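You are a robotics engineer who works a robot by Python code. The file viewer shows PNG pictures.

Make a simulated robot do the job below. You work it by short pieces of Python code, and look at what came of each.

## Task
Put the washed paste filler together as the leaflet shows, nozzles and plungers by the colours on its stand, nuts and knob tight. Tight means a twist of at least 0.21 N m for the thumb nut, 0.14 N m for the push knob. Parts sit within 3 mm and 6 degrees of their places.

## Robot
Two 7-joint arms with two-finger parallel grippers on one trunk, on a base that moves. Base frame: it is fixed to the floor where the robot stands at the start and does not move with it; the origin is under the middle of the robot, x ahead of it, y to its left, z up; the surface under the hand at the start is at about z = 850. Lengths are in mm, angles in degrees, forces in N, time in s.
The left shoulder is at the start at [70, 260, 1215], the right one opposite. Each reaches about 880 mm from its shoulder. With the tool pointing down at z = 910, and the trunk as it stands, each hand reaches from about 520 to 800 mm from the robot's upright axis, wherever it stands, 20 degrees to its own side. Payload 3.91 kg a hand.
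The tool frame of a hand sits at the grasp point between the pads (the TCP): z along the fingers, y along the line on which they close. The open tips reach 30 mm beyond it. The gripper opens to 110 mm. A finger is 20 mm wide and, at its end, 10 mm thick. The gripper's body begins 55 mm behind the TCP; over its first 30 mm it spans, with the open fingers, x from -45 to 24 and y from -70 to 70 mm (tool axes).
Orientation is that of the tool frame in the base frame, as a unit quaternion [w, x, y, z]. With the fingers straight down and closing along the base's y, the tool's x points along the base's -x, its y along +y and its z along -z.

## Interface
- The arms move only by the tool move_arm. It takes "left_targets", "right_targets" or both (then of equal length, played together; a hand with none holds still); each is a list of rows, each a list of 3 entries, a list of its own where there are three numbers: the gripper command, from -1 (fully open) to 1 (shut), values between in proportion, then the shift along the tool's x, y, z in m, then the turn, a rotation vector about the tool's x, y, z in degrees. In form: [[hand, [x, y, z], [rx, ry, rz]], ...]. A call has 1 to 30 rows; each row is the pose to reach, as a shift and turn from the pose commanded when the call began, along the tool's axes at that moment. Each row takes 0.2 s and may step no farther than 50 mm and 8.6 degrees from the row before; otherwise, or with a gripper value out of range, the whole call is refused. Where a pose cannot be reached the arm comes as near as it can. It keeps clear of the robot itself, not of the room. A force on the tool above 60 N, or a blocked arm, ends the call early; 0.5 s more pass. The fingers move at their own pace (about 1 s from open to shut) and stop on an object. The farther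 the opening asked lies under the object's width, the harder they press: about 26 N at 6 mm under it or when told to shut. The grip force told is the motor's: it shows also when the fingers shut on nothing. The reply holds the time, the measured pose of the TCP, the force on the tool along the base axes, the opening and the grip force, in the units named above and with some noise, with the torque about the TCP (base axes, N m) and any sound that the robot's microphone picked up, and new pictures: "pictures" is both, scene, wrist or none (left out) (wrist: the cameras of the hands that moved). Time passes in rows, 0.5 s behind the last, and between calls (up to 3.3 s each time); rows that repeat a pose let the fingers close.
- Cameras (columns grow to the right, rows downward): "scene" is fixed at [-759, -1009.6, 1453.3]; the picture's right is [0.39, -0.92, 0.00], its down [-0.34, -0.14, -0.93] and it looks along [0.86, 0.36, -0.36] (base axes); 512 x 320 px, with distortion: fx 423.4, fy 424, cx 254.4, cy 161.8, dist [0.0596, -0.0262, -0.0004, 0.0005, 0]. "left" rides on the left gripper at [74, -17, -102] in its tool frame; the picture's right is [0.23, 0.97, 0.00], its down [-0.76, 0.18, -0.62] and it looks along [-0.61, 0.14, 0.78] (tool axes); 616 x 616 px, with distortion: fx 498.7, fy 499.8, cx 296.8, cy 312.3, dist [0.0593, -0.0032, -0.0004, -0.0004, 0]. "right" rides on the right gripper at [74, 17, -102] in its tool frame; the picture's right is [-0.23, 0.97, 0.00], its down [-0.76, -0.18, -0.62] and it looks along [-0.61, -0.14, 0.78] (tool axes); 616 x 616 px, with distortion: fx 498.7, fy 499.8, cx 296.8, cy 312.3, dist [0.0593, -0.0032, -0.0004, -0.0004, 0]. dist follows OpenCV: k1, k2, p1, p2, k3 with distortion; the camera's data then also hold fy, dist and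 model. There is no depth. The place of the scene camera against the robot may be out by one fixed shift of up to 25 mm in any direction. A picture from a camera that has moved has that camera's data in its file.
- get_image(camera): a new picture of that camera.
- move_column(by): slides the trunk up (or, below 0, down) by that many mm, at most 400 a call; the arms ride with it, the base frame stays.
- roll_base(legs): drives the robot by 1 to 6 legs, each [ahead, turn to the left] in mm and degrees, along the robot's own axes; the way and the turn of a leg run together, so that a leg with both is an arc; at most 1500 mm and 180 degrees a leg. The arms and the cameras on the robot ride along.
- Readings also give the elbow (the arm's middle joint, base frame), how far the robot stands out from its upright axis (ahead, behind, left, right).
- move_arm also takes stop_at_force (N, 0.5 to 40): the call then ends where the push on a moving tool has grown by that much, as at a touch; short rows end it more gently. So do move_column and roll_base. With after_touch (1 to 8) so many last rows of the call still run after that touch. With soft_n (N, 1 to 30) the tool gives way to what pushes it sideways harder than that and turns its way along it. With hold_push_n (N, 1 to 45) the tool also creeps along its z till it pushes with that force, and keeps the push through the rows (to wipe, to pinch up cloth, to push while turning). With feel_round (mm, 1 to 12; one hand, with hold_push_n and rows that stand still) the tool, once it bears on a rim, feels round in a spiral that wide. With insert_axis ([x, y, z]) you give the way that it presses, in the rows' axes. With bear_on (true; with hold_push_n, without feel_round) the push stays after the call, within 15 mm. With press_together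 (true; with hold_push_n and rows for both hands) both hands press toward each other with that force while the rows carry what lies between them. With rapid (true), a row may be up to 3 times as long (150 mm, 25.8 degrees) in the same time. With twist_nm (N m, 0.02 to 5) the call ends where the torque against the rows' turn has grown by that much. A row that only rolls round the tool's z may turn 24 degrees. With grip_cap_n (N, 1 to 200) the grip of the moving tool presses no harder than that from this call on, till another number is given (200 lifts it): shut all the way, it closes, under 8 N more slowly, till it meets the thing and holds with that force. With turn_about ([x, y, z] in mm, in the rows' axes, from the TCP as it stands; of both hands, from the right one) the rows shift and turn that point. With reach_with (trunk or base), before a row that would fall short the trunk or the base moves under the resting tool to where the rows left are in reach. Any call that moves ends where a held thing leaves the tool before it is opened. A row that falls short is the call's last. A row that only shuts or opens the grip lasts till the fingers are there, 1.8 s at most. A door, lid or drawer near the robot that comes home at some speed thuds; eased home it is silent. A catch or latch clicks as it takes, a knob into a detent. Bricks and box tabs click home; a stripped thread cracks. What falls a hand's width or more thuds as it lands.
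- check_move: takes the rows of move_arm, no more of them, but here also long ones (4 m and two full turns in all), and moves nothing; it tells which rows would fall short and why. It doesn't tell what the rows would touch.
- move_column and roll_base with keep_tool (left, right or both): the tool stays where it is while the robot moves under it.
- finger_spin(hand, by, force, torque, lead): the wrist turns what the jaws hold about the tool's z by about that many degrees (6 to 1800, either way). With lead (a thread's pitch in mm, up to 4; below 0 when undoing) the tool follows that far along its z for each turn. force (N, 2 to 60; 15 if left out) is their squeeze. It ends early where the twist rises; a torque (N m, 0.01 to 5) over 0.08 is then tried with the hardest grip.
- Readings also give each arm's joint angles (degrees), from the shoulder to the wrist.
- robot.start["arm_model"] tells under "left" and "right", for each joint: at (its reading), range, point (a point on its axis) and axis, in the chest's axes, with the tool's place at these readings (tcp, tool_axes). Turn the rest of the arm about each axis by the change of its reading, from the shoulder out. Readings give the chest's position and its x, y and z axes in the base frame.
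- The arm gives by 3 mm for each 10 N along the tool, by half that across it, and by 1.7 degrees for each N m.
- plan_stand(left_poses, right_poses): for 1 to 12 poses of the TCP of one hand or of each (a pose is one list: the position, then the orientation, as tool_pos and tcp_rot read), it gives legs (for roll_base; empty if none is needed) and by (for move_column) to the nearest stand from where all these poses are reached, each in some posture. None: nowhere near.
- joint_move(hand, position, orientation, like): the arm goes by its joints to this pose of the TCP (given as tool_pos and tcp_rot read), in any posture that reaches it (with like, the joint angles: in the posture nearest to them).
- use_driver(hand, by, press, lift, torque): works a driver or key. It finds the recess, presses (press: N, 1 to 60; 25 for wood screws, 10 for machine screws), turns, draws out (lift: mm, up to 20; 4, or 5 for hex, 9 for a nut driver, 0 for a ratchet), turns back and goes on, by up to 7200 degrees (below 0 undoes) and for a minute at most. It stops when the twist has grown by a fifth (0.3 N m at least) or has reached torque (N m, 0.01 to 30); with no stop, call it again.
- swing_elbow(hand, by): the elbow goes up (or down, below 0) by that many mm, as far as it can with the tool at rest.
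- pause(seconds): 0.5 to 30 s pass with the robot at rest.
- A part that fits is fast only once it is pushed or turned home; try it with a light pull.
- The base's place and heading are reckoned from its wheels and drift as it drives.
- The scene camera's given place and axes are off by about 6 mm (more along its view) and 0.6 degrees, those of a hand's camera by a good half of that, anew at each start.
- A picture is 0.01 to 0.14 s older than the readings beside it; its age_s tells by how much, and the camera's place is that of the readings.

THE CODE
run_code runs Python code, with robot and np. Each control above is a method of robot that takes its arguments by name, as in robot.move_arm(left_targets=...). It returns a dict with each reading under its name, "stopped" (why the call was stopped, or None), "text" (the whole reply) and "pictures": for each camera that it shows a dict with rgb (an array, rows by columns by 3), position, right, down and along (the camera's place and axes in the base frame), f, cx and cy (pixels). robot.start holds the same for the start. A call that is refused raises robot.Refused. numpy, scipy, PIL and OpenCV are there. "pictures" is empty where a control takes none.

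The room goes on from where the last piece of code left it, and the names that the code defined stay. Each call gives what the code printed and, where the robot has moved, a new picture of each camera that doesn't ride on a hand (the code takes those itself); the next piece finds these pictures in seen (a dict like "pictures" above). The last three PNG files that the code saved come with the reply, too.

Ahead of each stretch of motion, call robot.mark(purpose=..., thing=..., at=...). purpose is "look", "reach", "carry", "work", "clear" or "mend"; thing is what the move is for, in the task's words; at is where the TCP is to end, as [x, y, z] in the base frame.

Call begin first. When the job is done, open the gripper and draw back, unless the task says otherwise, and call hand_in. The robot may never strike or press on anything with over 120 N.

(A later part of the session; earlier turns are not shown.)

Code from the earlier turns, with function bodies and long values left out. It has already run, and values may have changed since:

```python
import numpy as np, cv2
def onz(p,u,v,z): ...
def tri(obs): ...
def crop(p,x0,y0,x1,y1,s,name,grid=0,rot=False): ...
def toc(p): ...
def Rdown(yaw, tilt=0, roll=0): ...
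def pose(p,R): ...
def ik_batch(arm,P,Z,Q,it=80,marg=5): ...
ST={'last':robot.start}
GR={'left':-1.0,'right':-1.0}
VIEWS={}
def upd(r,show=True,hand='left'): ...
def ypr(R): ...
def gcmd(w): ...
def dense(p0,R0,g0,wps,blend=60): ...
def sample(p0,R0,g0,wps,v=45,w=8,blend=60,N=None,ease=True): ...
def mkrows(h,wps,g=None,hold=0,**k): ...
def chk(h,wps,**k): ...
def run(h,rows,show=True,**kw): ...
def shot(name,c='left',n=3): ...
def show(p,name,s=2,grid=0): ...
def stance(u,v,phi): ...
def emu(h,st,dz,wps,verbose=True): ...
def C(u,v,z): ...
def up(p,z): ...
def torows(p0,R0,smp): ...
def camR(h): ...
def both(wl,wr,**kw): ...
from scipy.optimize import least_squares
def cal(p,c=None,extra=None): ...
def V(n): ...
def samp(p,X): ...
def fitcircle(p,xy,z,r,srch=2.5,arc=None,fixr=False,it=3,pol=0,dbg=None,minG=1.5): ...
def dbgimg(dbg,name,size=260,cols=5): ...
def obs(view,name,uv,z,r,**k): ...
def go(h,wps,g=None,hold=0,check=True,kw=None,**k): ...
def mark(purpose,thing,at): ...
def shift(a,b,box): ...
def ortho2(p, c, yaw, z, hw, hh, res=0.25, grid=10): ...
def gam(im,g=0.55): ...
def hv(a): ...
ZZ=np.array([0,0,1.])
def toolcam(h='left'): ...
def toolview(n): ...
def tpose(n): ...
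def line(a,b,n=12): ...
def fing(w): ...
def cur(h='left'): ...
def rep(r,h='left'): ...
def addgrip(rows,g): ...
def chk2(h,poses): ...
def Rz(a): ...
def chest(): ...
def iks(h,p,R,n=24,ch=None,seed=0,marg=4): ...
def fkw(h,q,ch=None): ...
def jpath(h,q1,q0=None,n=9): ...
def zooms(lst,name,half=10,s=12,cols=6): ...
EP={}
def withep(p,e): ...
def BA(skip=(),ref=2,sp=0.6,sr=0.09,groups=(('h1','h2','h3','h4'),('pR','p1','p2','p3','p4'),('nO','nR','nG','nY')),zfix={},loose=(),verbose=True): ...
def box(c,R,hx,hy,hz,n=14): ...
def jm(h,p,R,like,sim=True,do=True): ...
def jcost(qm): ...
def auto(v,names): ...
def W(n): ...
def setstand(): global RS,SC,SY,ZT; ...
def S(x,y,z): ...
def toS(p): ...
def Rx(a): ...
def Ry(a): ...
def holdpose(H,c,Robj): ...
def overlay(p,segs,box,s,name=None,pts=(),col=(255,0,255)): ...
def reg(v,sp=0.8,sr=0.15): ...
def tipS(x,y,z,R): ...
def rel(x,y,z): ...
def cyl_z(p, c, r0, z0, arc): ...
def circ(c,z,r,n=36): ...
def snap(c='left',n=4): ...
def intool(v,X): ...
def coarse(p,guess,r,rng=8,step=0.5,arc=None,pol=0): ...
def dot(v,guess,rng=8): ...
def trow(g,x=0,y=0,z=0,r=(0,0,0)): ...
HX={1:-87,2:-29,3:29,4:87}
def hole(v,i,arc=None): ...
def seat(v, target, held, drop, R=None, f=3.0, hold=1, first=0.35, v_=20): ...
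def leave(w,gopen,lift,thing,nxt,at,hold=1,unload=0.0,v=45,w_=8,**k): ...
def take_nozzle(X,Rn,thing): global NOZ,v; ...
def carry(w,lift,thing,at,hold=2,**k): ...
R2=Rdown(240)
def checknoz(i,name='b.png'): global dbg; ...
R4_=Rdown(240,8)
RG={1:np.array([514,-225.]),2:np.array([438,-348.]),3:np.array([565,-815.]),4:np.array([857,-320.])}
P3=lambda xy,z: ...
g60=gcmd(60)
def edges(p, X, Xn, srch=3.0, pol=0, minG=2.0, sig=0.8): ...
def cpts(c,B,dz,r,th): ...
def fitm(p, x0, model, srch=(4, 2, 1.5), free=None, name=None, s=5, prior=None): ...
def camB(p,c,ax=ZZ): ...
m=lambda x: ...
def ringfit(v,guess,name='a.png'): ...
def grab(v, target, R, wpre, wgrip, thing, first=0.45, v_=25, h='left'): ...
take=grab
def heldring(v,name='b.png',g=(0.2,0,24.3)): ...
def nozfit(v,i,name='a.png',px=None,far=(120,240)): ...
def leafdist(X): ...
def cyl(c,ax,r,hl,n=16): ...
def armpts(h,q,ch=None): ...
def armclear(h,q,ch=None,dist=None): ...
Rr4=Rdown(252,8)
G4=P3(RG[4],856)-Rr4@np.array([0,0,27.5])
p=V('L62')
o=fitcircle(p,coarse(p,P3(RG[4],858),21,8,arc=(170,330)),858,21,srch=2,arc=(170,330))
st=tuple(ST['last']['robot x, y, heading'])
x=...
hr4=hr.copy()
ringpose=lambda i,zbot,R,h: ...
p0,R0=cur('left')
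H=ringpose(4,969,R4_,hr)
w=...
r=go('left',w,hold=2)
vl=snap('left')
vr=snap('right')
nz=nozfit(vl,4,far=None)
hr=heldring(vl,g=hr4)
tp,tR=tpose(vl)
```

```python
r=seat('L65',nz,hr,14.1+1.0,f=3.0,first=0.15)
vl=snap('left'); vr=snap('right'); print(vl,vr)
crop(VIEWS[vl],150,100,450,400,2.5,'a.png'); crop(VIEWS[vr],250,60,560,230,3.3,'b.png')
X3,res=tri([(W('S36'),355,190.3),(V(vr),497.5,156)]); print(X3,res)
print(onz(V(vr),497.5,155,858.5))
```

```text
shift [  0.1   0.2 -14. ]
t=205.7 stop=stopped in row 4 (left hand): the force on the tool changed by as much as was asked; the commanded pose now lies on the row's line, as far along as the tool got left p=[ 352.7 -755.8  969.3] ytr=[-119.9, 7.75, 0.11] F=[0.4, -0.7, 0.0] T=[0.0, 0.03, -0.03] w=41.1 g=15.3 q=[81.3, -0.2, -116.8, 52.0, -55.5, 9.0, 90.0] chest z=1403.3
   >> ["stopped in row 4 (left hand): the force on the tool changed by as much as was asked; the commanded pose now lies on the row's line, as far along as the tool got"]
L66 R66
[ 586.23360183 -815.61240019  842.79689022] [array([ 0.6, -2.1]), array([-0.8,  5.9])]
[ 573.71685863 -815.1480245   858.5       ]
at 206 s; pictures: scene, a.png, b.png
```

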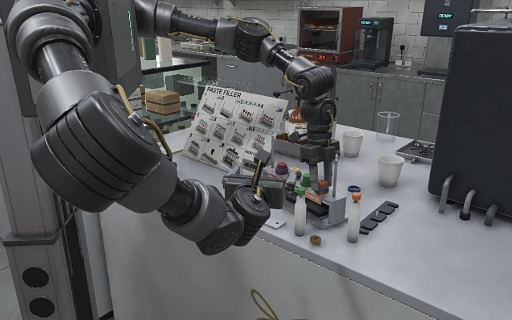

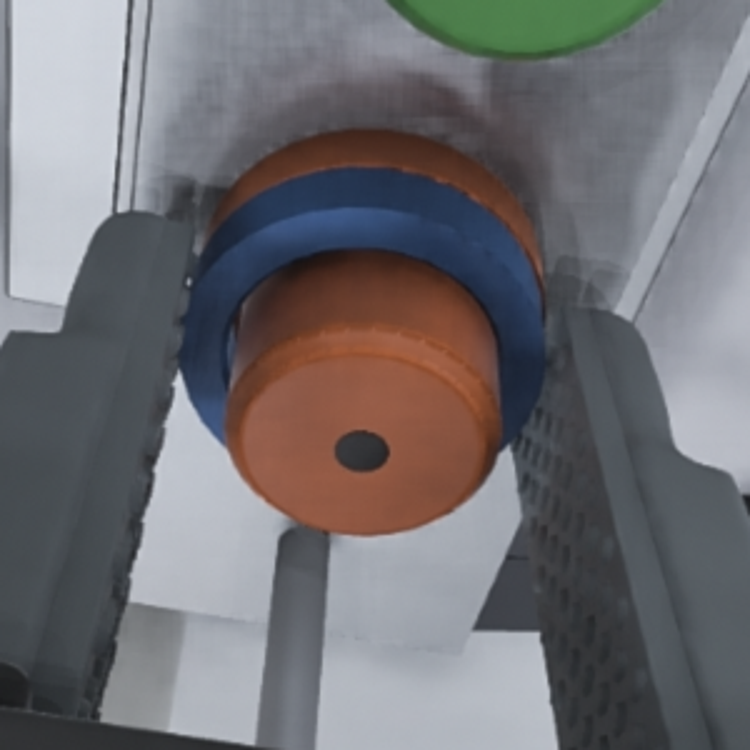

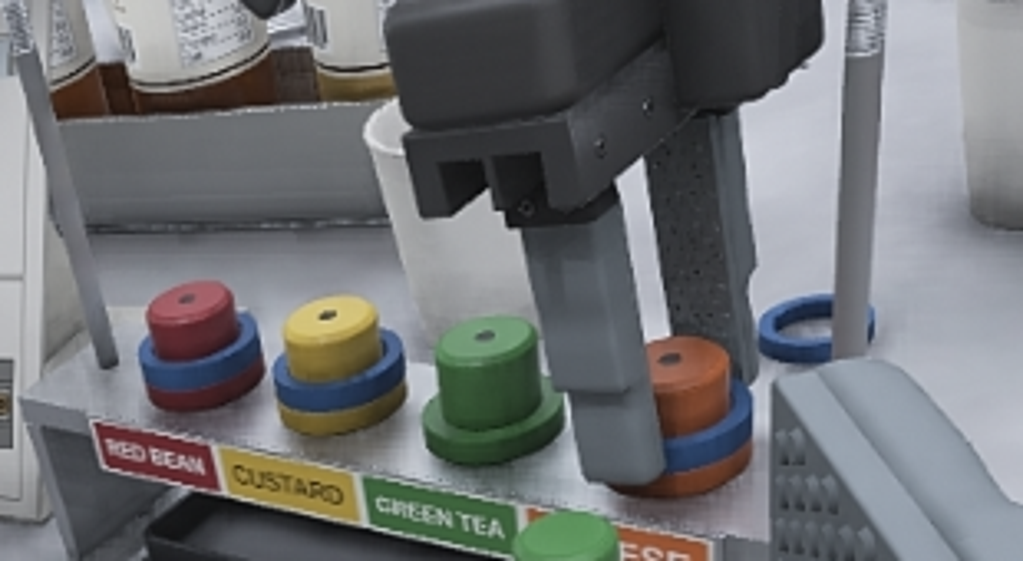

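```python
RG[3]=np.array([570,-815.])
x0,y0,h0=ST['last']['robot x, y, heading']; cz=ST['last']['chest position'][2]
def stn(phi): return (x0,y0,-17.7-phi)
def short(t): return 'ok' if 'every row' in t else t[10:150]
for phi in (60,66,72,78):
    for chz in (1400,1350,1300,1260):
        for yaw,tl in ((280,0),(290,8)):
            R=Rdown(yaw,tl); G=P3(RG[3],856)-R@np.array([0,0,27.5]); Rp=Rdown(240,tl)
            w=[(S(87,0,1040),R4_),(S(87,90,1040),R),(G+ZZ*100,R),(G,R),(G+ZZ*140,R),(S(29,0,1040),Rp),(S(29,0,970),Rp)]
            print(phi,chz,yaw,tl,short(emu('left',stn(phi),chz-cz,w)))
```

```text
60 1400 280 0 would fall short: row 3, 4, 5 (row 3: joint 3 at its end (1 is at the shoulder); short by 30.0 mm and 0.0 degrees; another posture of the ar
60 1400 290 8 would fall short: row 4 (row 4: joint 3 at its end (1 is at the shoulder); short by 31.0 mm and 0.0 degrees; another posture of the arm reac
60 1350 280 0 would fall short: row 3, 4, 5 (row 3: joint 3 at its end (1 is at the shoulder); short by 10.0 mm and 0.0 degrees; another posture of the ar
60 1350 290 8 ok
60 1300 280 0 would fall short: row 4, 5 (row 4: joint 3 at its end (1 is at the shoulder); short by 78.0 mm and 0.0 degrees; another posture of the arm r
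60 1300 290 8 ok
60 1260 280 0 would fall short: row 4, 5 (row 4: joint 3 at its end (1 is at the shoulder); short by 45.0 mm and 0.0 degrees; another posture of the arm r
60 1260 290 8 ok
66 1400 280 0 would fall short: row 4, 5 (row 4: joint 3 at its end (1 is at the shoulder); short by 58.0 mm and 0.0 degrees; another posture of the arm r
66 1400 290 8 ok
66 1350 280 0 would fall short: row 4 (row 4: joint 3 at its end (1 is at the shoulder); short by 12.0 mm and 0.0 degrees; another posture of the arm reac
66 1350 290 8 ok
66 1300 280 0 ok
66 1300 290 8 ok
66 1260 280 0 ok
66 1260 290 8 ok
72 1400 280 0 ok
72 1400 290 8 ok
72 1350 280 0 ok
72 1350 290 8 ok
72 1300 280 0 ok
72 1300 290 8 ok
72 1260 280 0 ok
72 1260 290 8 ok
78 1400 280 0 ok
78 1400 290 8 ok
78 1350 280 0 ok
78 1350 290 8 ok
78 1300 280 0 ok
78 1300 290 8 ok
78 1260 280 0 ok
78 1260 290 8 ok
at 206 s; pictures: scene
```

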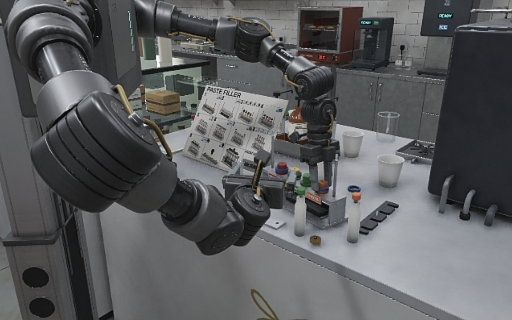

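```python
IT=dict(t1=(458.4,33.9,940),t2=(441,-448,940),t3=(864,-172.5,940),t4=(936,-196.6,940),n1=(741,92,884),pY=(648,108,1000),pR=(744,-99,1000))
def chain(k,R,zc=1070,vv=215):
    G=np.array(IT[k],float); Rp=Rdown(240,ypr(R)[1])
    mid=[(S(-110,-80,zc),R2),(C(-80,vv,zc),R2)] if k!='t2' else [(S(-110,-80,zc),R2)]
    if k in('t3','t4'): mid+=[(C(200,300,zc+30),R),(C(190,480,zc+30),R)]
    return [(S(29,0,1060),R2)]+mid+[(P3(G,zc),R),(G,R),(P3(G,zc),R)]+mid[::-1]+[(S(87,-60,zc),Rp),(S(87,0,1036),Rp)]
for phi in (45,60,66,72):
    print('phi',phi)
    for k,R,chz in (('t2',R2,1400),('t1',Rdown(240),1400),('t3',Rdown(250),1400),('t3',Rdown(290,10),1400),('t4',Rdown(330,20),1400),('t4',Rdown(330,20),1330),('n1',Rdown(240),1400),('pY',Rdown(240),1400),('pR',Rdown(252),1400)):
        print('  ',k,ypr(R)[:2],chz,short(emu('left',stn(phi),chz-cz,chain(k,R,1070 if k[0]!='p' else 1130))))
```

```text
phi 45
   t2 [-120.   -0.] 1400 ok
   t1 [-120.   -0.] 1400 would fall short: row 4, 8, 9, 10 (row 4: joint 4 at its end (1 is at the shoulder); short by 229.0 mm and 0.0 degrees; another posture of t
   t3 [-110.   -0.] 1400 ok
   t3 [-70.  10.] 1400 ok
   t4 [-30.  20.] 1400 ok
   t4 [-30.  20.] 1330 would fall short: row 3, 4, 5, 6, 7, 8, 9, 10, 11 (row 3: joint 3, 4, 5 at its end (1 is at the shoulder); short by 13.0 mm and 0.0 degrees;
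   n1 [-120.   -0.] 1400 ok
   pY [-120.   -0.] 1400 would fall short: row 3, 4, 5, 6, 7 (row 3: joint 3, 4, 5 at its end (1 is at the shoulder); short by 9.0 mm and 0.0 degrees; another postur
   pR [-108.   -0.] 1400 would fall short: row 3, 4, 5, 6, 7 (row 3: joint 3, 4, 5 at its end (1 is at the shoulder); short by 9.0 mm and 0.0 degrees; another postur
phi 60
   t2 [-120.   -0.] 1400 ok
   t1 [-120.   -0.] 1400 would fall short: row 3, 4, 5, 6, 7, 9, 10 (row 3: joint 3, 4 at its end (1 is at the shoulder); short by 177.0 mm and 0.0 degrees; another 
   t3 [-110.   -0.] 1400 would fall short: row 3, 4, 12, 13, 14 (row 3: joint 3, 4 at its end (1 is at the shoulder); short by 177.0 mm and 0.0 degrees; another post
   t3 [-70.  10.] 1400 would fall short: row 3, 4, 13, 14 (row 3: joint 3, 4 at its end (1 is at the shoulder); short by 177.0 mm and 0.0 degrees; another posture 
   t4 [-30.  20.] 1400 would fall short: row 3, 4, 13, 14 (row 3: joint 3, 4 at its end (1 is at the shoulder); short by 177.0 mm and 0.0 degrees; another posture 
   t4 [-30.  20.] 1330 would fall short: row 3, 4, 5, 6, 7, 8, 9, 10, 11, 12 (row 3: joint 3, 4 at its end (1 is at the shoulder); short by 256.0 mm and 0.0 degree
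   n1 [-120.   -0.] 1400 would fall short: row 3, 4, 5, 8, 9, 10 (row 3: joint 3, 4 at its end (1 is at the shoulder); short by 177.0 mm and 0.0 degrees; another pos
   pY [-120.   -0.] 1400 would fall short: row 3, 4, 5, 6, 7, 8 (row 3: joint 3, 4 at its end (1 is at the shoulder); short by 249.0 mm and 0.0 degrees; another post
   pR [-108.   -0.] 1400 would fall short: row 3, 4, 5, 6, 7, 8 (row 3: joint 3, 4 at its end (1 is at the shoulder); short by 249.0 mm and 0.0 degrees; another post
phi 66
   t2 [-120.   -0.] 1400 would fall short: row 3, 5 (row 3: joint 3, 4 at its end (1 is at the shoulder); short by 20.0 mm and 0.0 degrees; another posture of the ar
   t1 [-120.   -0.] 1400 would fall short: row 3, 4, 5, 6, 7, 8, 9, 10 (row 3: joint 3, 4 at its end (1 is at the shoulder); short by 240.0 mm and 0.0 degrees; anoth
   t3 [-110.   -0.] 1400 would fall short: row 3, 4, 12, 13, 14 (row 3: joint 3, 4 at its end (1 is at the shoulder); short by 240.0 mm and 0.0 degrees; another post
   t3 [-70.  10.] 1400 would fall short: row 3, 4, 5, 7, 12, 13, 14 (row 3: joint 3, 4 at its end (1 is at the shoulder); short by 240.0 mm and 0.0 degrees; anothe
   t4 [-30.  20.] 1400 would fall short: row 3, 4, 5, 7, 12, 13, 14 (row 3: joint 3, 4 at its end (1 is at the shoulder); short by 240.0 mm and 0.0 degrees; anothe
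   t4 [-30.  20.] 1330 would fall short: row 3, 4, 5, 6, 7, 8, 9, 10, 11, 12 (row 3: joint 3, 4 at its end (1 is at the shoulder); short by 301.0 mm and 0.0 degree
   n1 [-120.   -0.] 1400 would fall short: row 3, 4, 5, 8, 9, 10 (row 3: joint 3, 4 at its end (1 is at the shoulder); short by 240.0 mm and 0.0 degrees; another pos
   pY [-120.   -0.] 1400 would fall short: row 3, 4, 5, 6, 7, 8 (row 3: joint 3, 4 at its end (1 is at the shoulder); short by 297.0 mm and 0.0 degrees; another post
   pR [-108.   -0.] 1400 would fall short: row 3, 4, 5, 6, 7, 8 (row 3: joint 3, 4 at its end (1 is at the shoulder); short by 297.0 mm and 0.0 degrees; another post
phi 72
   t2 [-120.   -0.] 1400 would fall short: row 3, 5, 6 (row 3: joint 3, 4 at its end (1 is at the shoulder); short by 70.0 mm and 0.0 degrees; another posture of the
   t1 [-120.   -0.] 1400 would fall short: row 3, 4, 5, 6, 7, 8 (row 3: joint 3, 4 at its end (1 is at the shoulder); short by 290.0 mm and 0.0 degrees; another post
   t3 [-110.   -0.] 1400 would fall short: row 3, 4, 5, 7, 8, 12, 13, 14 (row 3: joint 3, 4 at its end (1 is at the shoulder); short by 290.0 mm and 0.0 degrees; ano
   t3 [-70.  10.] 1400 would fall short: row 3, 4, 5, 7, 12, 13, 14 (row 3: joint 3, 4 at its end (1 is at the shoulder); short by 290.0 mm and 0.0 degrees; anothe
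   t4 [-30.  20.] 1400 would fall short: row 3, 4, 5, 7, 8, 12, 13, 14 (row 3: joint 3, 4 at its end (1 is at the shoulder); short by 290.0 mm and 0.0 degrees; ano
   t4 [-30.  20.] 1330 would fall short: row 2, 3, 4, 5, 6, 7, 8, 9, 10, 11, 12 (row 2: joint 4 at its end (1 is at the shoulder); short by 8.0 mm and 0.0 degrees;
   n1 [-120.   -0.] 1400 would fall short: row 3, 4, 5, 6, 8, 9, 10 (row 3: joint 3, 4 at its end (1 is at the shoulder); short by 290.0 mm and 0.0 degrees; another 
   pY [-120.   -0.] 1400 would fall short: row 3, 4, 5, 6, 7, 8 (row 3: joint 3, 4 at its end (1 is at the shoulder); short by 337.0 mm and 0.0 degrees; another post
   pR [-108.   -0.] 1400 would fall short: row 3, 4, 5, 6, 7, 8 (row 3: joint 3, 4 at its end (1 is at the shoulder); short by 337.0 mm and 0.0 degrees; another post
at 206 s; pictures: scene
```

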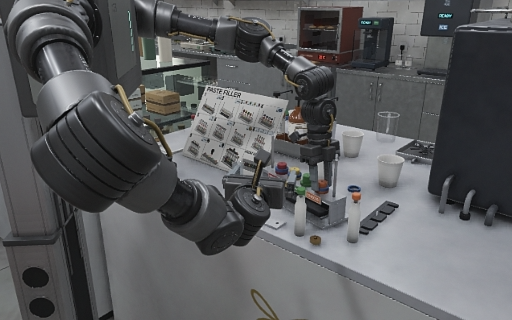

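```python
print(EP)
pr=V('R66'); 
R3r=Rdown(285,8)
r=leave([(S(80,15,1085),R4_,g60,30),(S(50,90,1095),Rdown(262,8),g60)],gcmd(54),60,'seal ring','seal ring',P3(RG[3],883),hold=1)
vl=snap('left'); vr=snap('right'); print(vl,vr); show(VIEWS[vl],'a.png',1.5,grid=50)
```

```text
{0: array([7.186473  , 2.28440963, 0.65858802])}
t=208.3 stop=None left p=[ 448.4 -770.8 1095. ] ytr=[-98.14, 7.98, -0.51] F=[0.9, 0.4, 0.6] T=[-0.04, 0.0, 0.0] w=60.1 g=0.1 q=[93.5, 6.5, -112.7, 50.6, -66.5, 15.5, 102.1] chest z=1395.9
L67 R67
at 208 s; pictures: scene, a.png
```

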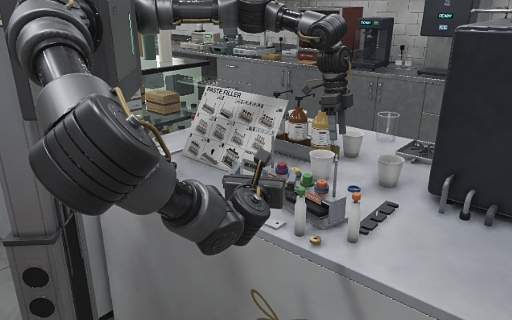

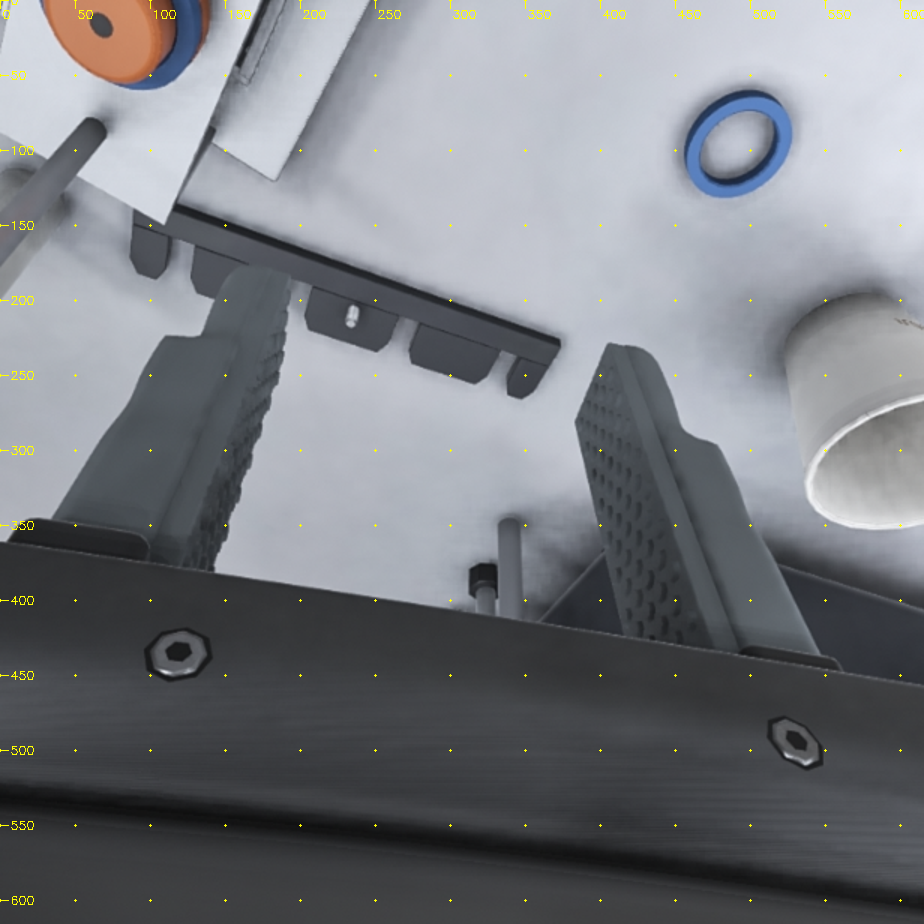

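```python
p=V('L67'); g=onz(p,492,96,858); o=fitcircle(p,coarse(p,g,21,4),858,21,srch=1.5); print(o['c'],o['r']); ring3_e2=o['c'].copy()
X,res=tri([(p,590,308),(V('R67'),580,42)]); print('cup2 rim centre',X,res)
X,res=tri([(W('S36'),321.5,152.5),(V('R67'),393,88.5)]); print('cup1 rim centre',X,res)
print(onz(p,575,225,852))
mark('reach','seal ring',P3(ring3_e2,883))
r=upd(robot.roll_base(legs=[[0,-25]],keep_tool='left')); ST['epoch']=3
print(r['robot x, y, heading'])
vl=snap('left'); vr=snap('right'); print(vl,vr); show(VIEWS[vl],'a.png',1.5,grid=50); show(VIEWS[vr],'b.png',1.5,grid=50)
```

```text
[ 567.46315466 -814.24131772  858.        ] 20.91953215054476
cup2 rim centre [ 644.47279119 -905.59499826  949.65428406] [array([-0.1,  5. ]), array([-2.4,  2.6])]
cup1 rim centre [ 570.5314214  -694.08041432  962.65272517] [array([-0.1, -0.7]), array([0.6, 1.9])]
[ 668.20824422 -905.58798308  852.        ]
t=212.8 stop=None left p=[ 452.7 -766.  1096.3] ytr=[-97.75, 8.18, -0.11] F=[0.6, -0.7, 0.1] T=[0.01, 0.01, 0.02] w=60.1 g=0.2 q=[95.5, 51.6, -107.8, 90.9, -69.2, -0.5, 118.4] chest z=1397.6
[8.9, -228.7, -86.8]
L68 R68
at 213 s; pictures: scene, a.png, b.png
```

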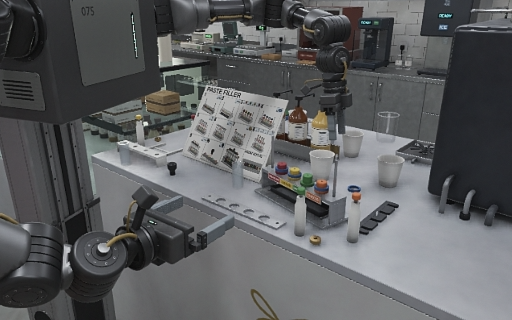

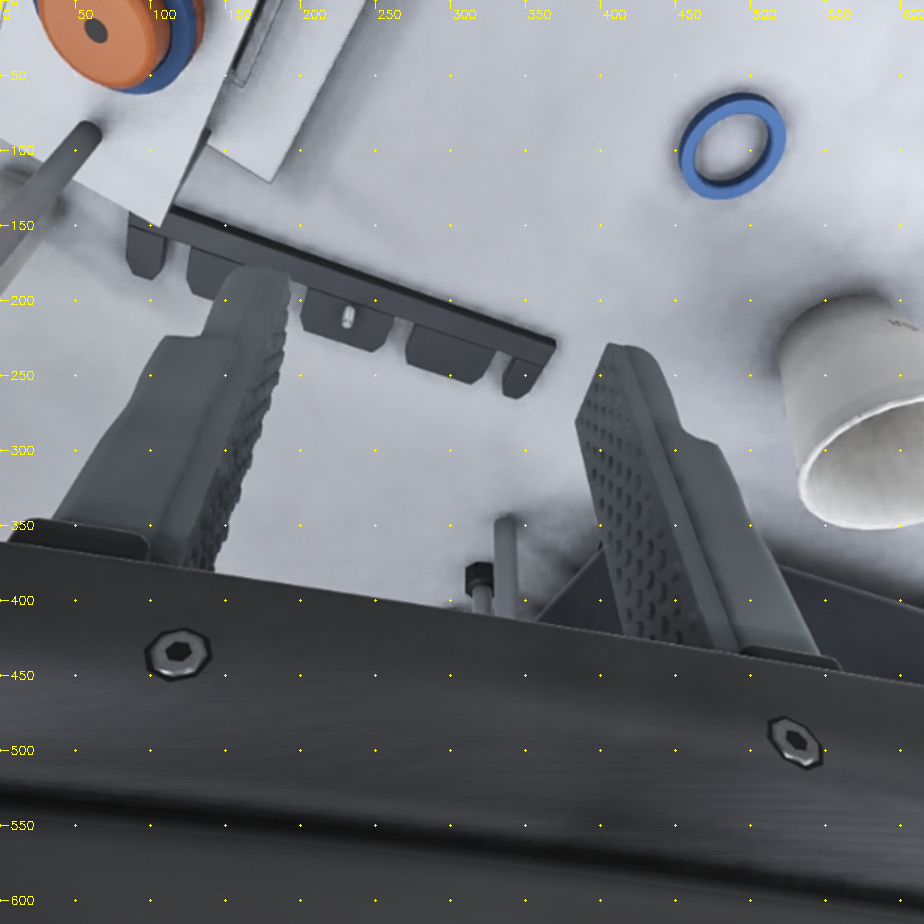

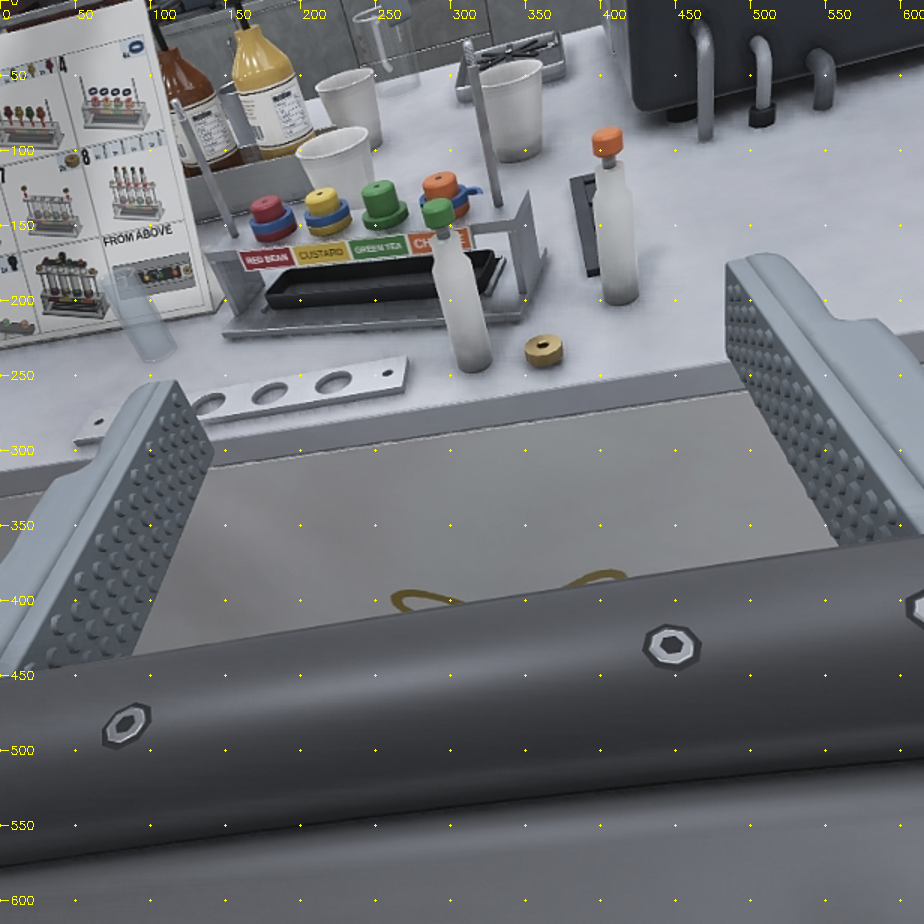

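```python
def ringxy(v,px):
    p=V(v); g=onz(p,*px,858); return fitcircle(p,coarse(p,g,21,4),858,21,srch=1.5)['c']
a3=ringxy('L68',(488,97)); 
d2=dot('L67',onz(V('L67'),67,16,959),2)['c']; d3=dot('L68',onz(V('L68'),64,20,959),2)['c']
print(a3-ring3_e2,d3-d2)
# map from the epoch-2 frame (in which my measures are kept) to the present odometry
DT=dict(th=0.0,t=np.zeros(2)); PIV=np.array([10.,-229.])
def E(p):
    p=np.array(p,float); q=p.copy(); q[:2]=Rz(DT['th'])[:2,:2]@(p[:2]-PIV)+PIV+DT['t']; return q
def Ei(p):
    p=np.array(p,float); q=p.copy(); q[:2]=Rz(-DT['th'])[:2,:2]@(p[:2]-PIV-DT['t'])+PIV; return q
if 'S_2' not in globals(): S_2,toS_2,C_2,toc_2=S,toS,C,toc
S=lambda x,y,z:E(S_2(x,y,z)); toS=lambda p:toS_2(Ei(p)); C=lambda u,v,z:E(C_2(u,v,z)); toc=lambda p:toc_2(Ei(p))
def setDT(pairs,th0=0):
    def f(x):
        DT['th']=x[0]; DT['t']=x[1:]
        return np.r_[np.concatenate([(E(a)-b)[:2] for a,b in pairs]),x[1:]*0.3]
    so=least_squares(f,[th0,0,0]); f(so.x); print('DT',so.x.round(2),so.fun.round(1))
setDT([(ring3_e2,a3),(d2,d3)])
EP[3]=None
def V2(n,dt=None):
    q=dict(V(n)); Rm=Rz(-DT['th']); q['position']=Ei(q['position'])
    for k in('right','down','along'): q[k]=Rm@q[k]
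    return q
VS={}; VS['R68']=V2('R68'); VS['L68']=V2('L68')
for nm,ob in dict(cup1=[(VS['R68'],222,97),(V('R67'),393,87.5),(W('S36'),321.5,152.5)],cup2=[(VS['R68'],341,48),(V('R67'),579,41),(V('L67'),592,308)],capG=[(VS['R68'],291.5,137.5),(V('R67'),421,215.5)]).items():
    X,res=tri(ob); print(nm,X.round(1),res)
```

```text
[4.68787794 2.37637723 0.        ] [2.83110107 1.48935224 0.        ]
DT [ 0.33  0.52 -0.64] [-0.8  0.2  0.7 -0.2  0.2 -0.2]
cup1 [ 610.6 -687.3  946.6] [array([-0.8, -3.1]), array([-1.6,  5.3]), array([ 0.7, -0.2])]
cup2 [ 647.7 -908.3  947.6] [array([-2.2, -0.4]), array([0.3, 4.1]), array([-0.3,  6. ])]
capG [ 248.9 -736.5  978.4] [array([-2.1, -1. ]), array([2.7, 2.1])]
at 213 s; pictures: none, as the robot has not moved
```

```python
R3r=Rdown(295,8); G3=P3(a3,856)-R3r@np.array([0,0,27.5]); Rp3=Rdown(250,8)
t=chk2('left',[(G3+ZZ*130,R3r),(G3,R3r),(G3+ZZ*140,R3r),(S(29,0,1040),Rp3),(S(29,0,970),Rp3)]); print(t)
if 'every row' in t:
    r=go('left',[(G3+ZZ*125,R3r,None,60),(G3+ZZ*47,R3r)],hold=2)
    vl=snap('left'); print(vl); show(VIEWS[vl],'b.png',1.5); x=ringfit(vl,a3)
```

```text
every row is in reach
t=214.9 stop=None left p=[ 572.9 -808.4  929.7] ytr=[-65.14, 8.07, -0.13] F=[-0.2, 1.3, 0.8] T=[-0.02, 0.01, 0.0] w=60.1 g=0.0 q=[73.0, 39.0, -107.8, 40.2, -53.8, 8.3, 119.3] chest z=1397.6
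L69
ring [ 573.2  -810.34  857.44] 0.98
at 215 s; pictures: scene, b.png, a.png
```

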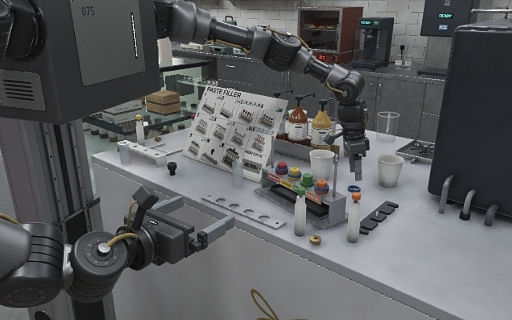

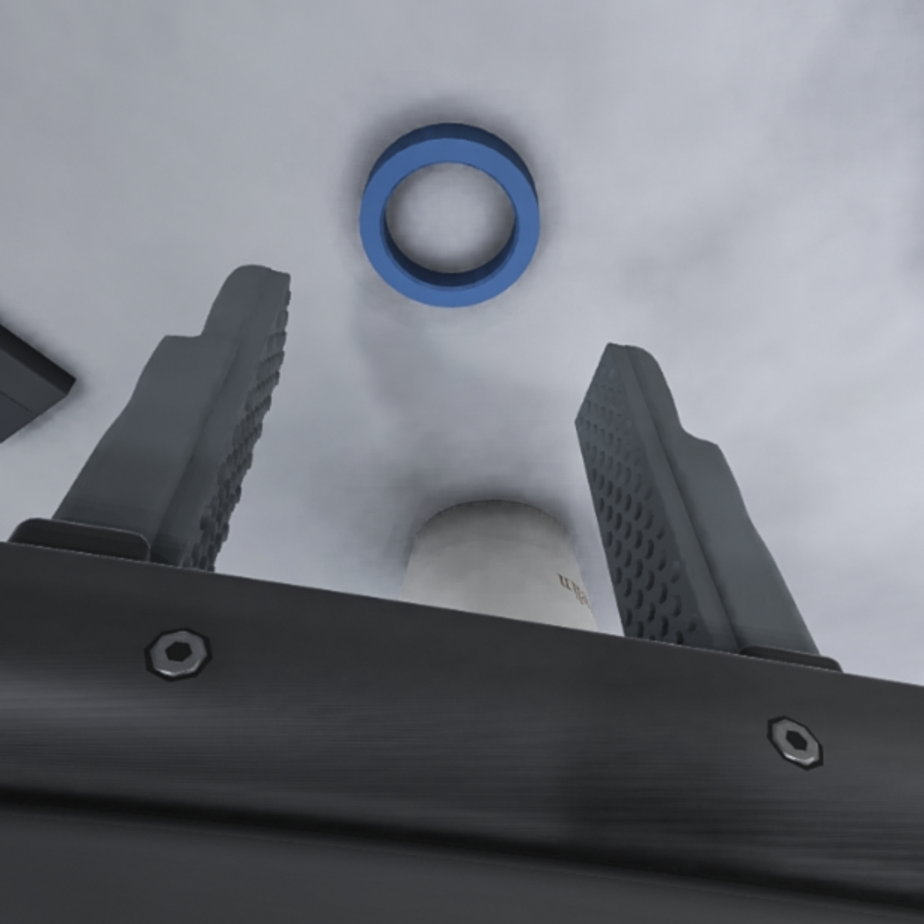

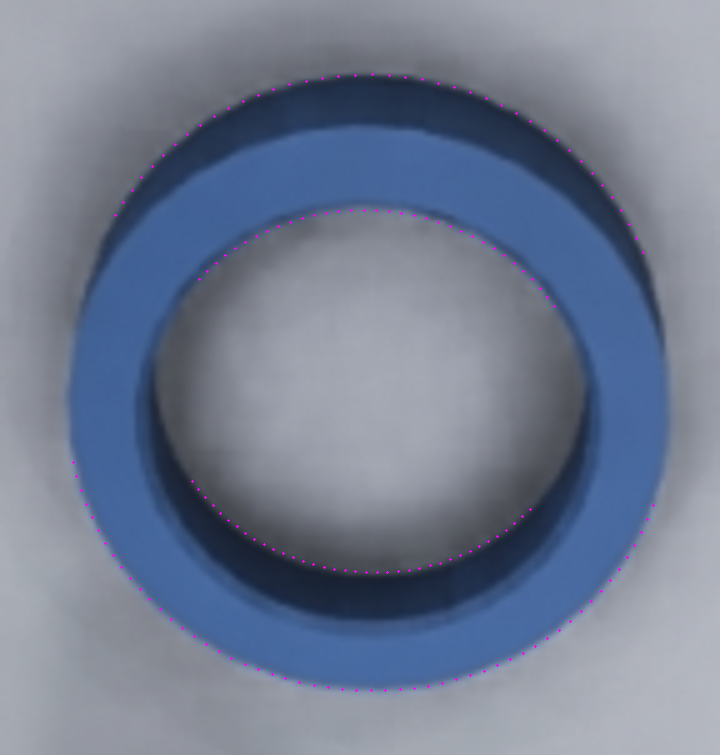

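```python
r=take('L69',x-ZZ*2.5-R3r@np.array([0,0,27.5]),R3r,54,37.5,'seal ring')
vl=snap('left'); print(vl); hr=heldring(vl,'c.png',g=(0.0,0,24.3))
if 39.5<r['left_gripper_width']<42.5 and abs(hr[0])<2.5:
    H=ringpose(3,970,Rp3,hr); p0,R0=cur('left')
    r=carry([(P3(p0,1030),R0,None,55),(H+ZZ*32,Rp3,None,16),(H,Rp3)],40,'seal ring',ringpose(3,938.4,Rp3,hr))
    vl=snap('left'); vr=snap('right'); print(vl,vr)
    nz=nozfit(vl,3); hr=heldring(vl,g=hr); tp,tR=tpose(vl); print(nz-(tp+tR@hr))
```

```text
shift [ -1.7   1.6 -47.6]
t=216.8 stop=None left p=[ 568.5 -804.9  883. ] ytr=[-64.69, 8.1, -0.14] F=[0.1, -0.7, 0.3] T=[-0.01, 0.01, 0.05] w=41.3 g=14.3 q=[67.4, 32.6, -113.0, 28.4, -47.2, 15.5, 120.3] chest z=1398.3
L70
held ring [ 1.99 -0.2  20.36] 0.2
t=219.7 stop=None left p=[ 385.2 -705.8  998.8] ytr=[-110.22, 7.54, 0.09] F=[0.1, 0.3, -0.4] T=[0.0, -0.03, 0.05] w=41.2 g=14.3 q=[82.9, 49.9, -108.8, 102.3, -60.4, -13.0, 116.5] chest z=1398.2
L71 R71
nozzle [ 382.99 -704.69  960.27    2.6 ] S [ 2.8000e+01 -8.5000e-01  9.6027e+02] 0.65
held ring [ 2.11 -0.85 18.87] 0.21
[ -1.31899743   1.11111136 -19.89776931]
at 220 s; pictures: scene, c.png, a.png, b.png
```

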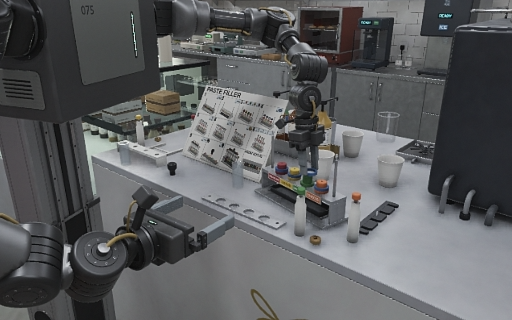

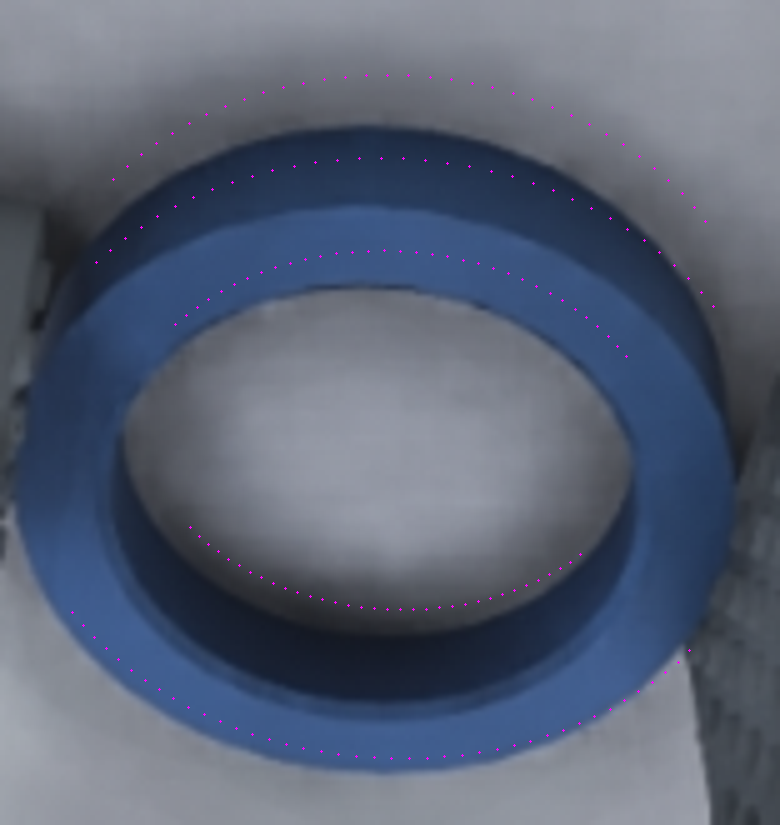

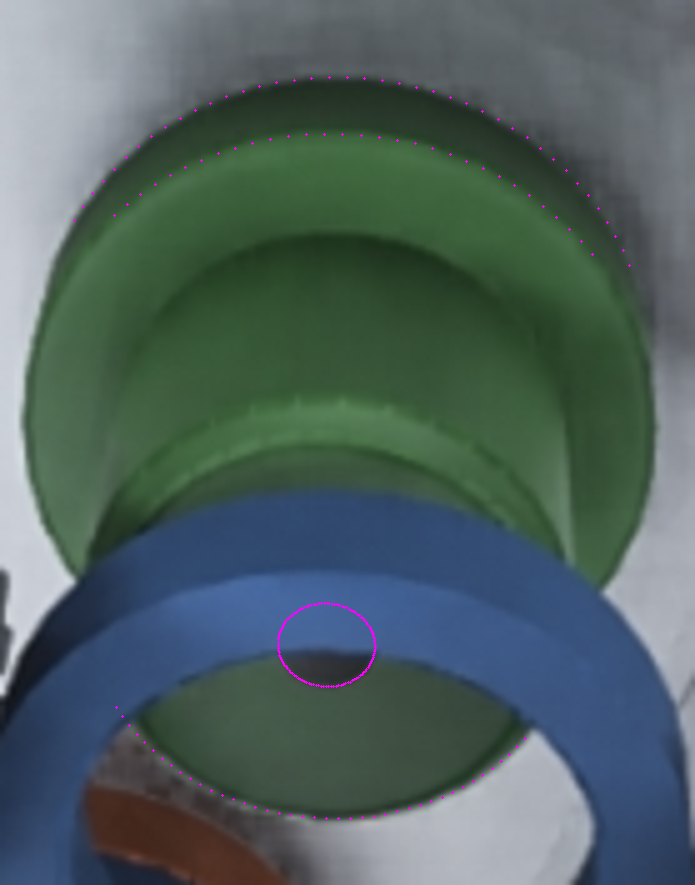

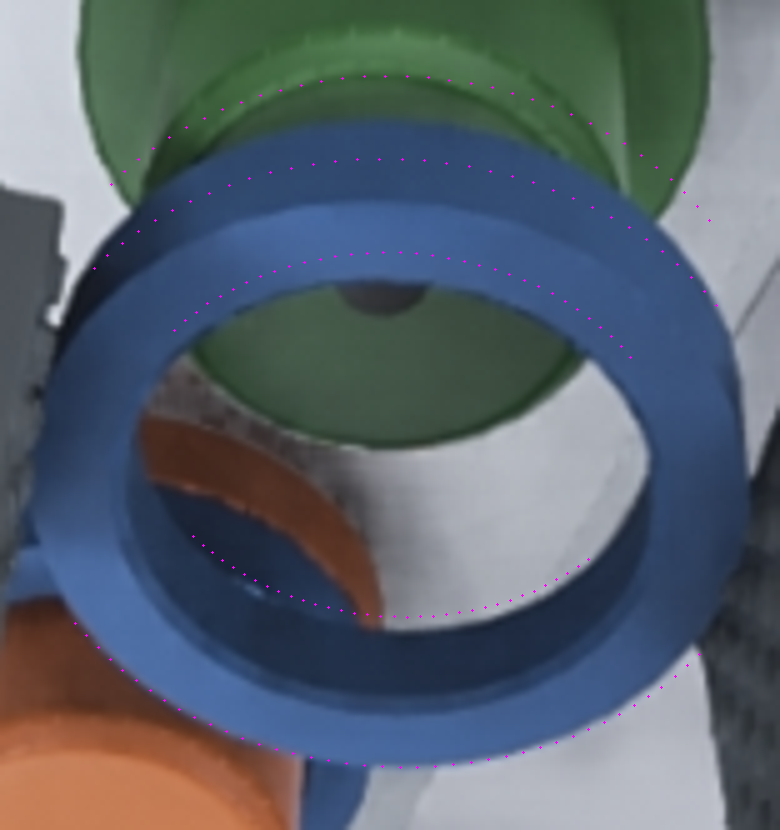

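```python
def multi(fit,starts):
    res=[fit(s) for s in starts]; return max(res,key=lambda a:a[1])
def heldring(v,name='b.png',g=(0.2,0,24.3)):
    p=V(v); tp,tR=tpose(v); c=tp+tR@np.array(g); B=camB(p,c)
    m=lambda x:[(x[:3],B,0,21,(120,240),0),(x[:3],B,0,21,(-50,50),0),(x[:3],B,-7.8,21,(-50,50),0),(x[:3],B,0,15.68,(-50,50),0),(x[:3],B,-7.8,15.68,(130,230),0)]
    x,inl=multi(lambda s:fitm(p,s,m,srch=(3,2,1.5)),[c+tR[:,0]*d for d in np.arange(-4,4.1,1)])
    x,inl=fitm(p,x,m,srch=(1.5,),name=name); print('held ring',intool(v,x).round(2),inl); return intool(v,x)
h70=heldring('L70','a.png'); hr=heldring('L71'); tp,tR=tpose('L71'); print(nz-(tp+tR@hr))
```

```text
held ring [-2.75 -0.17 24.83] 0.81
held ring [-2.95 -0.08 25.35] 0.62
[ -0.02755885   6.88218894 -14.14265684]
at 220 s; pictures: a.png, b.png
```

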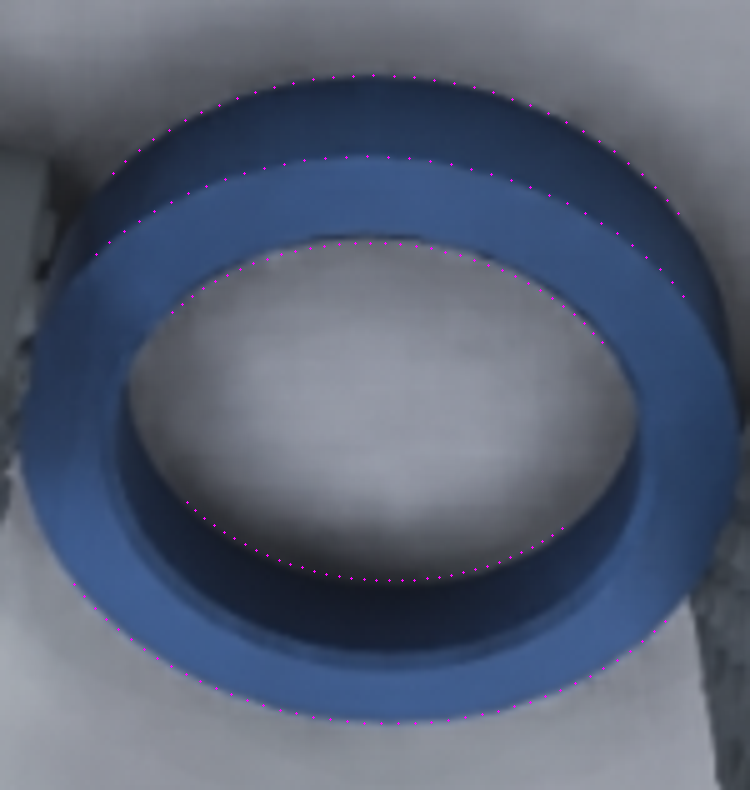

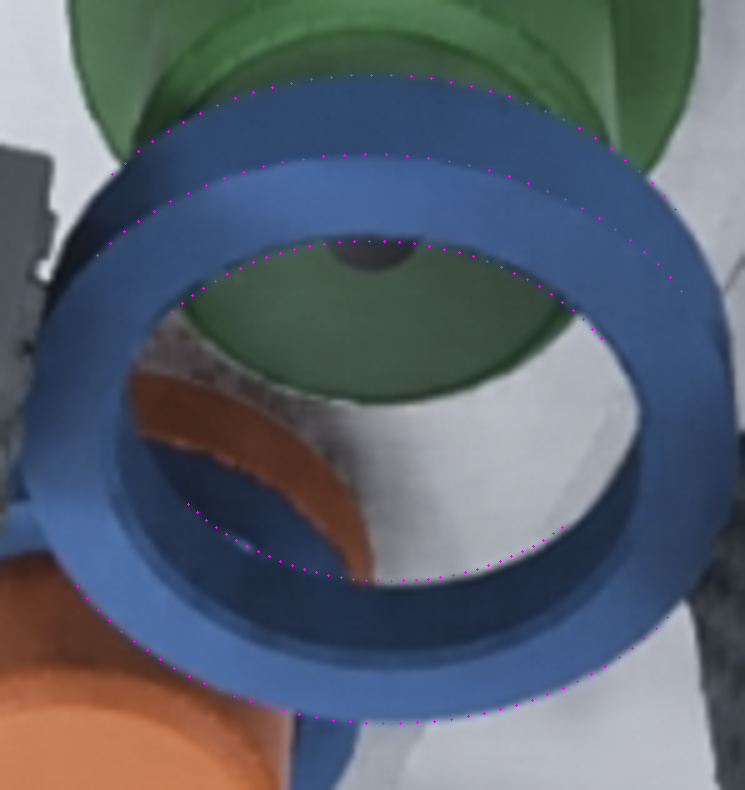

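```python
def seat(v,target,held,drop,R=None,f=3.0,hold=1,first=0.35,v_=20,bl=10):
    p,Rt=tpose(v); p0,R0_=cur('left'); R=R0_ if R is None else R
    dlt=(np.array(target)-(p+R@held)); end=p0+dlt-ZZ*drop
    mid=np.r_[end[:2],p0[2]+first*(end[2]-p0[2])]
    print('shift',dlt.round(1))
    p0,R0=cur('left'); n=max(2,int(np.ceil(np.linalg.norm(end-mid)/12)))
    smp=[(mid,R,GR['left'])]+[(mid+(end-mid)*(i+1)/n,R,GR['left']) for i in range(n)]; smp+=[smp[-1]]*hold
    return run('left',torows(p0,R0,smp),stop_at_force=f)
hr=np.array([-2.87,-0.12,25.1])
r=seat('L71',nz,hr,14.1+1.0,f=3.0,first=0.04)
vl=snap('left'); vr=snap('right'); print(vl,vr)
crop(VIEWS[vl],150,100,450,400,2.5,'a.png'); crop(VIEWS[vr],130,60,370,220,4.2,'b.png')
```

```text
shift [ -0.    6.8 -14.4]
t=221.9 stop=stopped in row 5 (left hand): the force on the tool changed by as much as was asked; the commanded pose now lies on the row's line, as far along as the tool got left p=[ 383.8 -700.   970.9] ytr=[-110.22, 7.52, -0.05] F=[0.4, 0.7, 1.0] T=[-0.03, 0.0, -0.04] w=41.2 g=14.8 q=[79.1, 49.5, -109.0, 100.7, -57.3, -15.1, 114.6] chest z=1398.1
   >> ["stopped in row 5 (left hand): the force on the tool changed by as much as was asked; the commanded pose now lies on the row's line, as far along as the tool got"]
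L72 R72
at 222 s; pictures: scene, a.png, b.png
```

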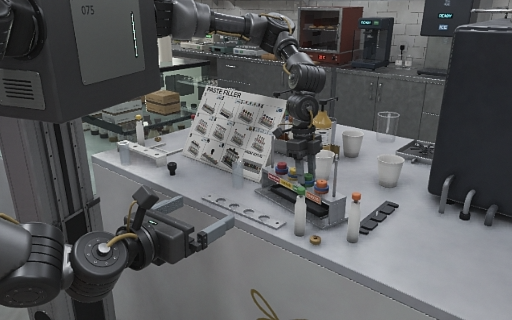

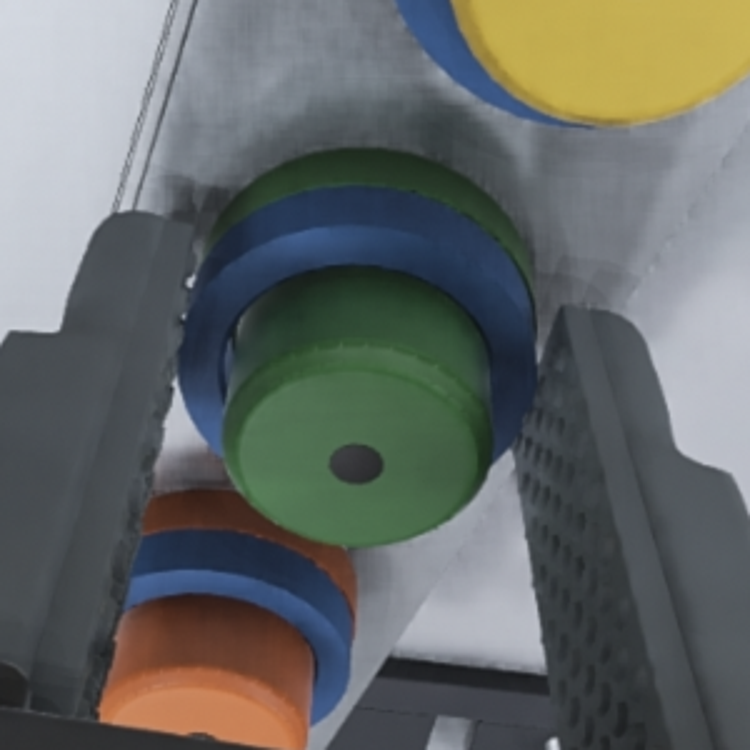

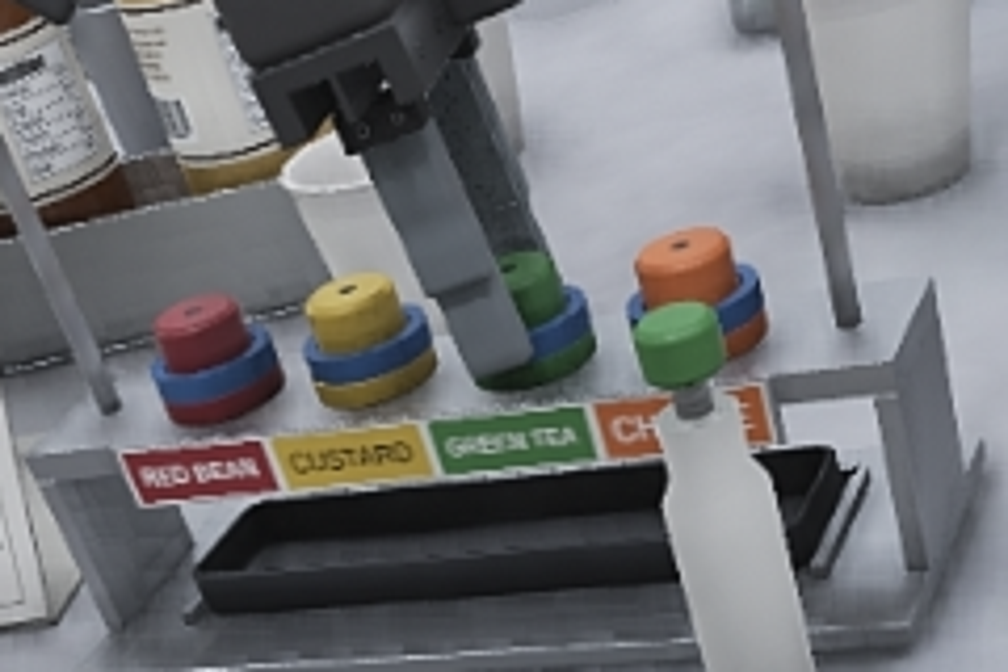

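```python
x0,y0,h0=ST['last']['robot x, y, heading']; cz=ST['last']['chest position'][2]
def stn(phi): return (x0,y0,-17.7-phi)
def chain(k,R,i,zc=1060,vv=245):
    G=np.array(IT[k],float); Rp=Rdown(240,ypr(R)[1])
    mid=[(S(-110,-80,zc),Rp),(C(-200,vv-25,zc),Rp),(C(-80,vv,zc),Rp)] if k!='t2' else [(S(-110,-80,zc),R2)]
    top=zc
    if k in('t3','t4'): mid+=[(C(120,250,zc+50),Rp),(C(200,330,zc+50),R),(C(190,480,zc+30),R)]
    if k=='t1': mid+=[(C(90,170,1020),R)]; top=1000
    return [(S(29,-60,1080),R2)]+mid+[(P3(G,top),R),(G,R),(P3(G,top),R)]+mid[::-1]+[(S(HX[i],-60,zc),Rp),(S(HX[i],0,zc+5),Rp),(S(HX[i],0,1031),Rp)]
for phi in (40,44,48):
    print('phi',phi)
    for k,R,i in (('t2',R2,4),('t1',Rdown(228,10),3),('t1',Rdown(228,0),3),('t3',Rdown(290,10),2),('t4',Rdown(330,20),1),('t4',Rdown(320,14),1)):
        print('  ',k,ypr(R)[:2],short(emu('left',stn(phi),0,chain(k,R,i))))
```

```text
phi 40
   t2 [-120.   -0.] ok
   t1 [-132.   10.] ok
   t1 [-132.   -0.] ok
   t3 [-70.  10.] ok
   t4 [-30.  20.] ok
   t4 [-40.  14.] would fall short: row 9 (row 9: the arm is stretched; short by 6.0 mm and 0.0 degrees; another posture of the arm reaches the last pose; wit
phi 44
   t2 [-120.   -0.] ok
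   t1 [-132.   10.] ok
   t1 [-132.   -0.] ok
   t3 [-70.  10.] ok
   t4 [-30.  20.] ok
   t4 [-40.  14.] ok
phi 48
   t2 [-120.   -0.] ok
   t1 [-132.   10.] ok
   t1 [-132.   -0.] ok
   t3 [-70.  10.] ok
   t4 [-30.  20.] ok
   t4 [-40.  14.] ok
at 222 s; pictures: scene
```

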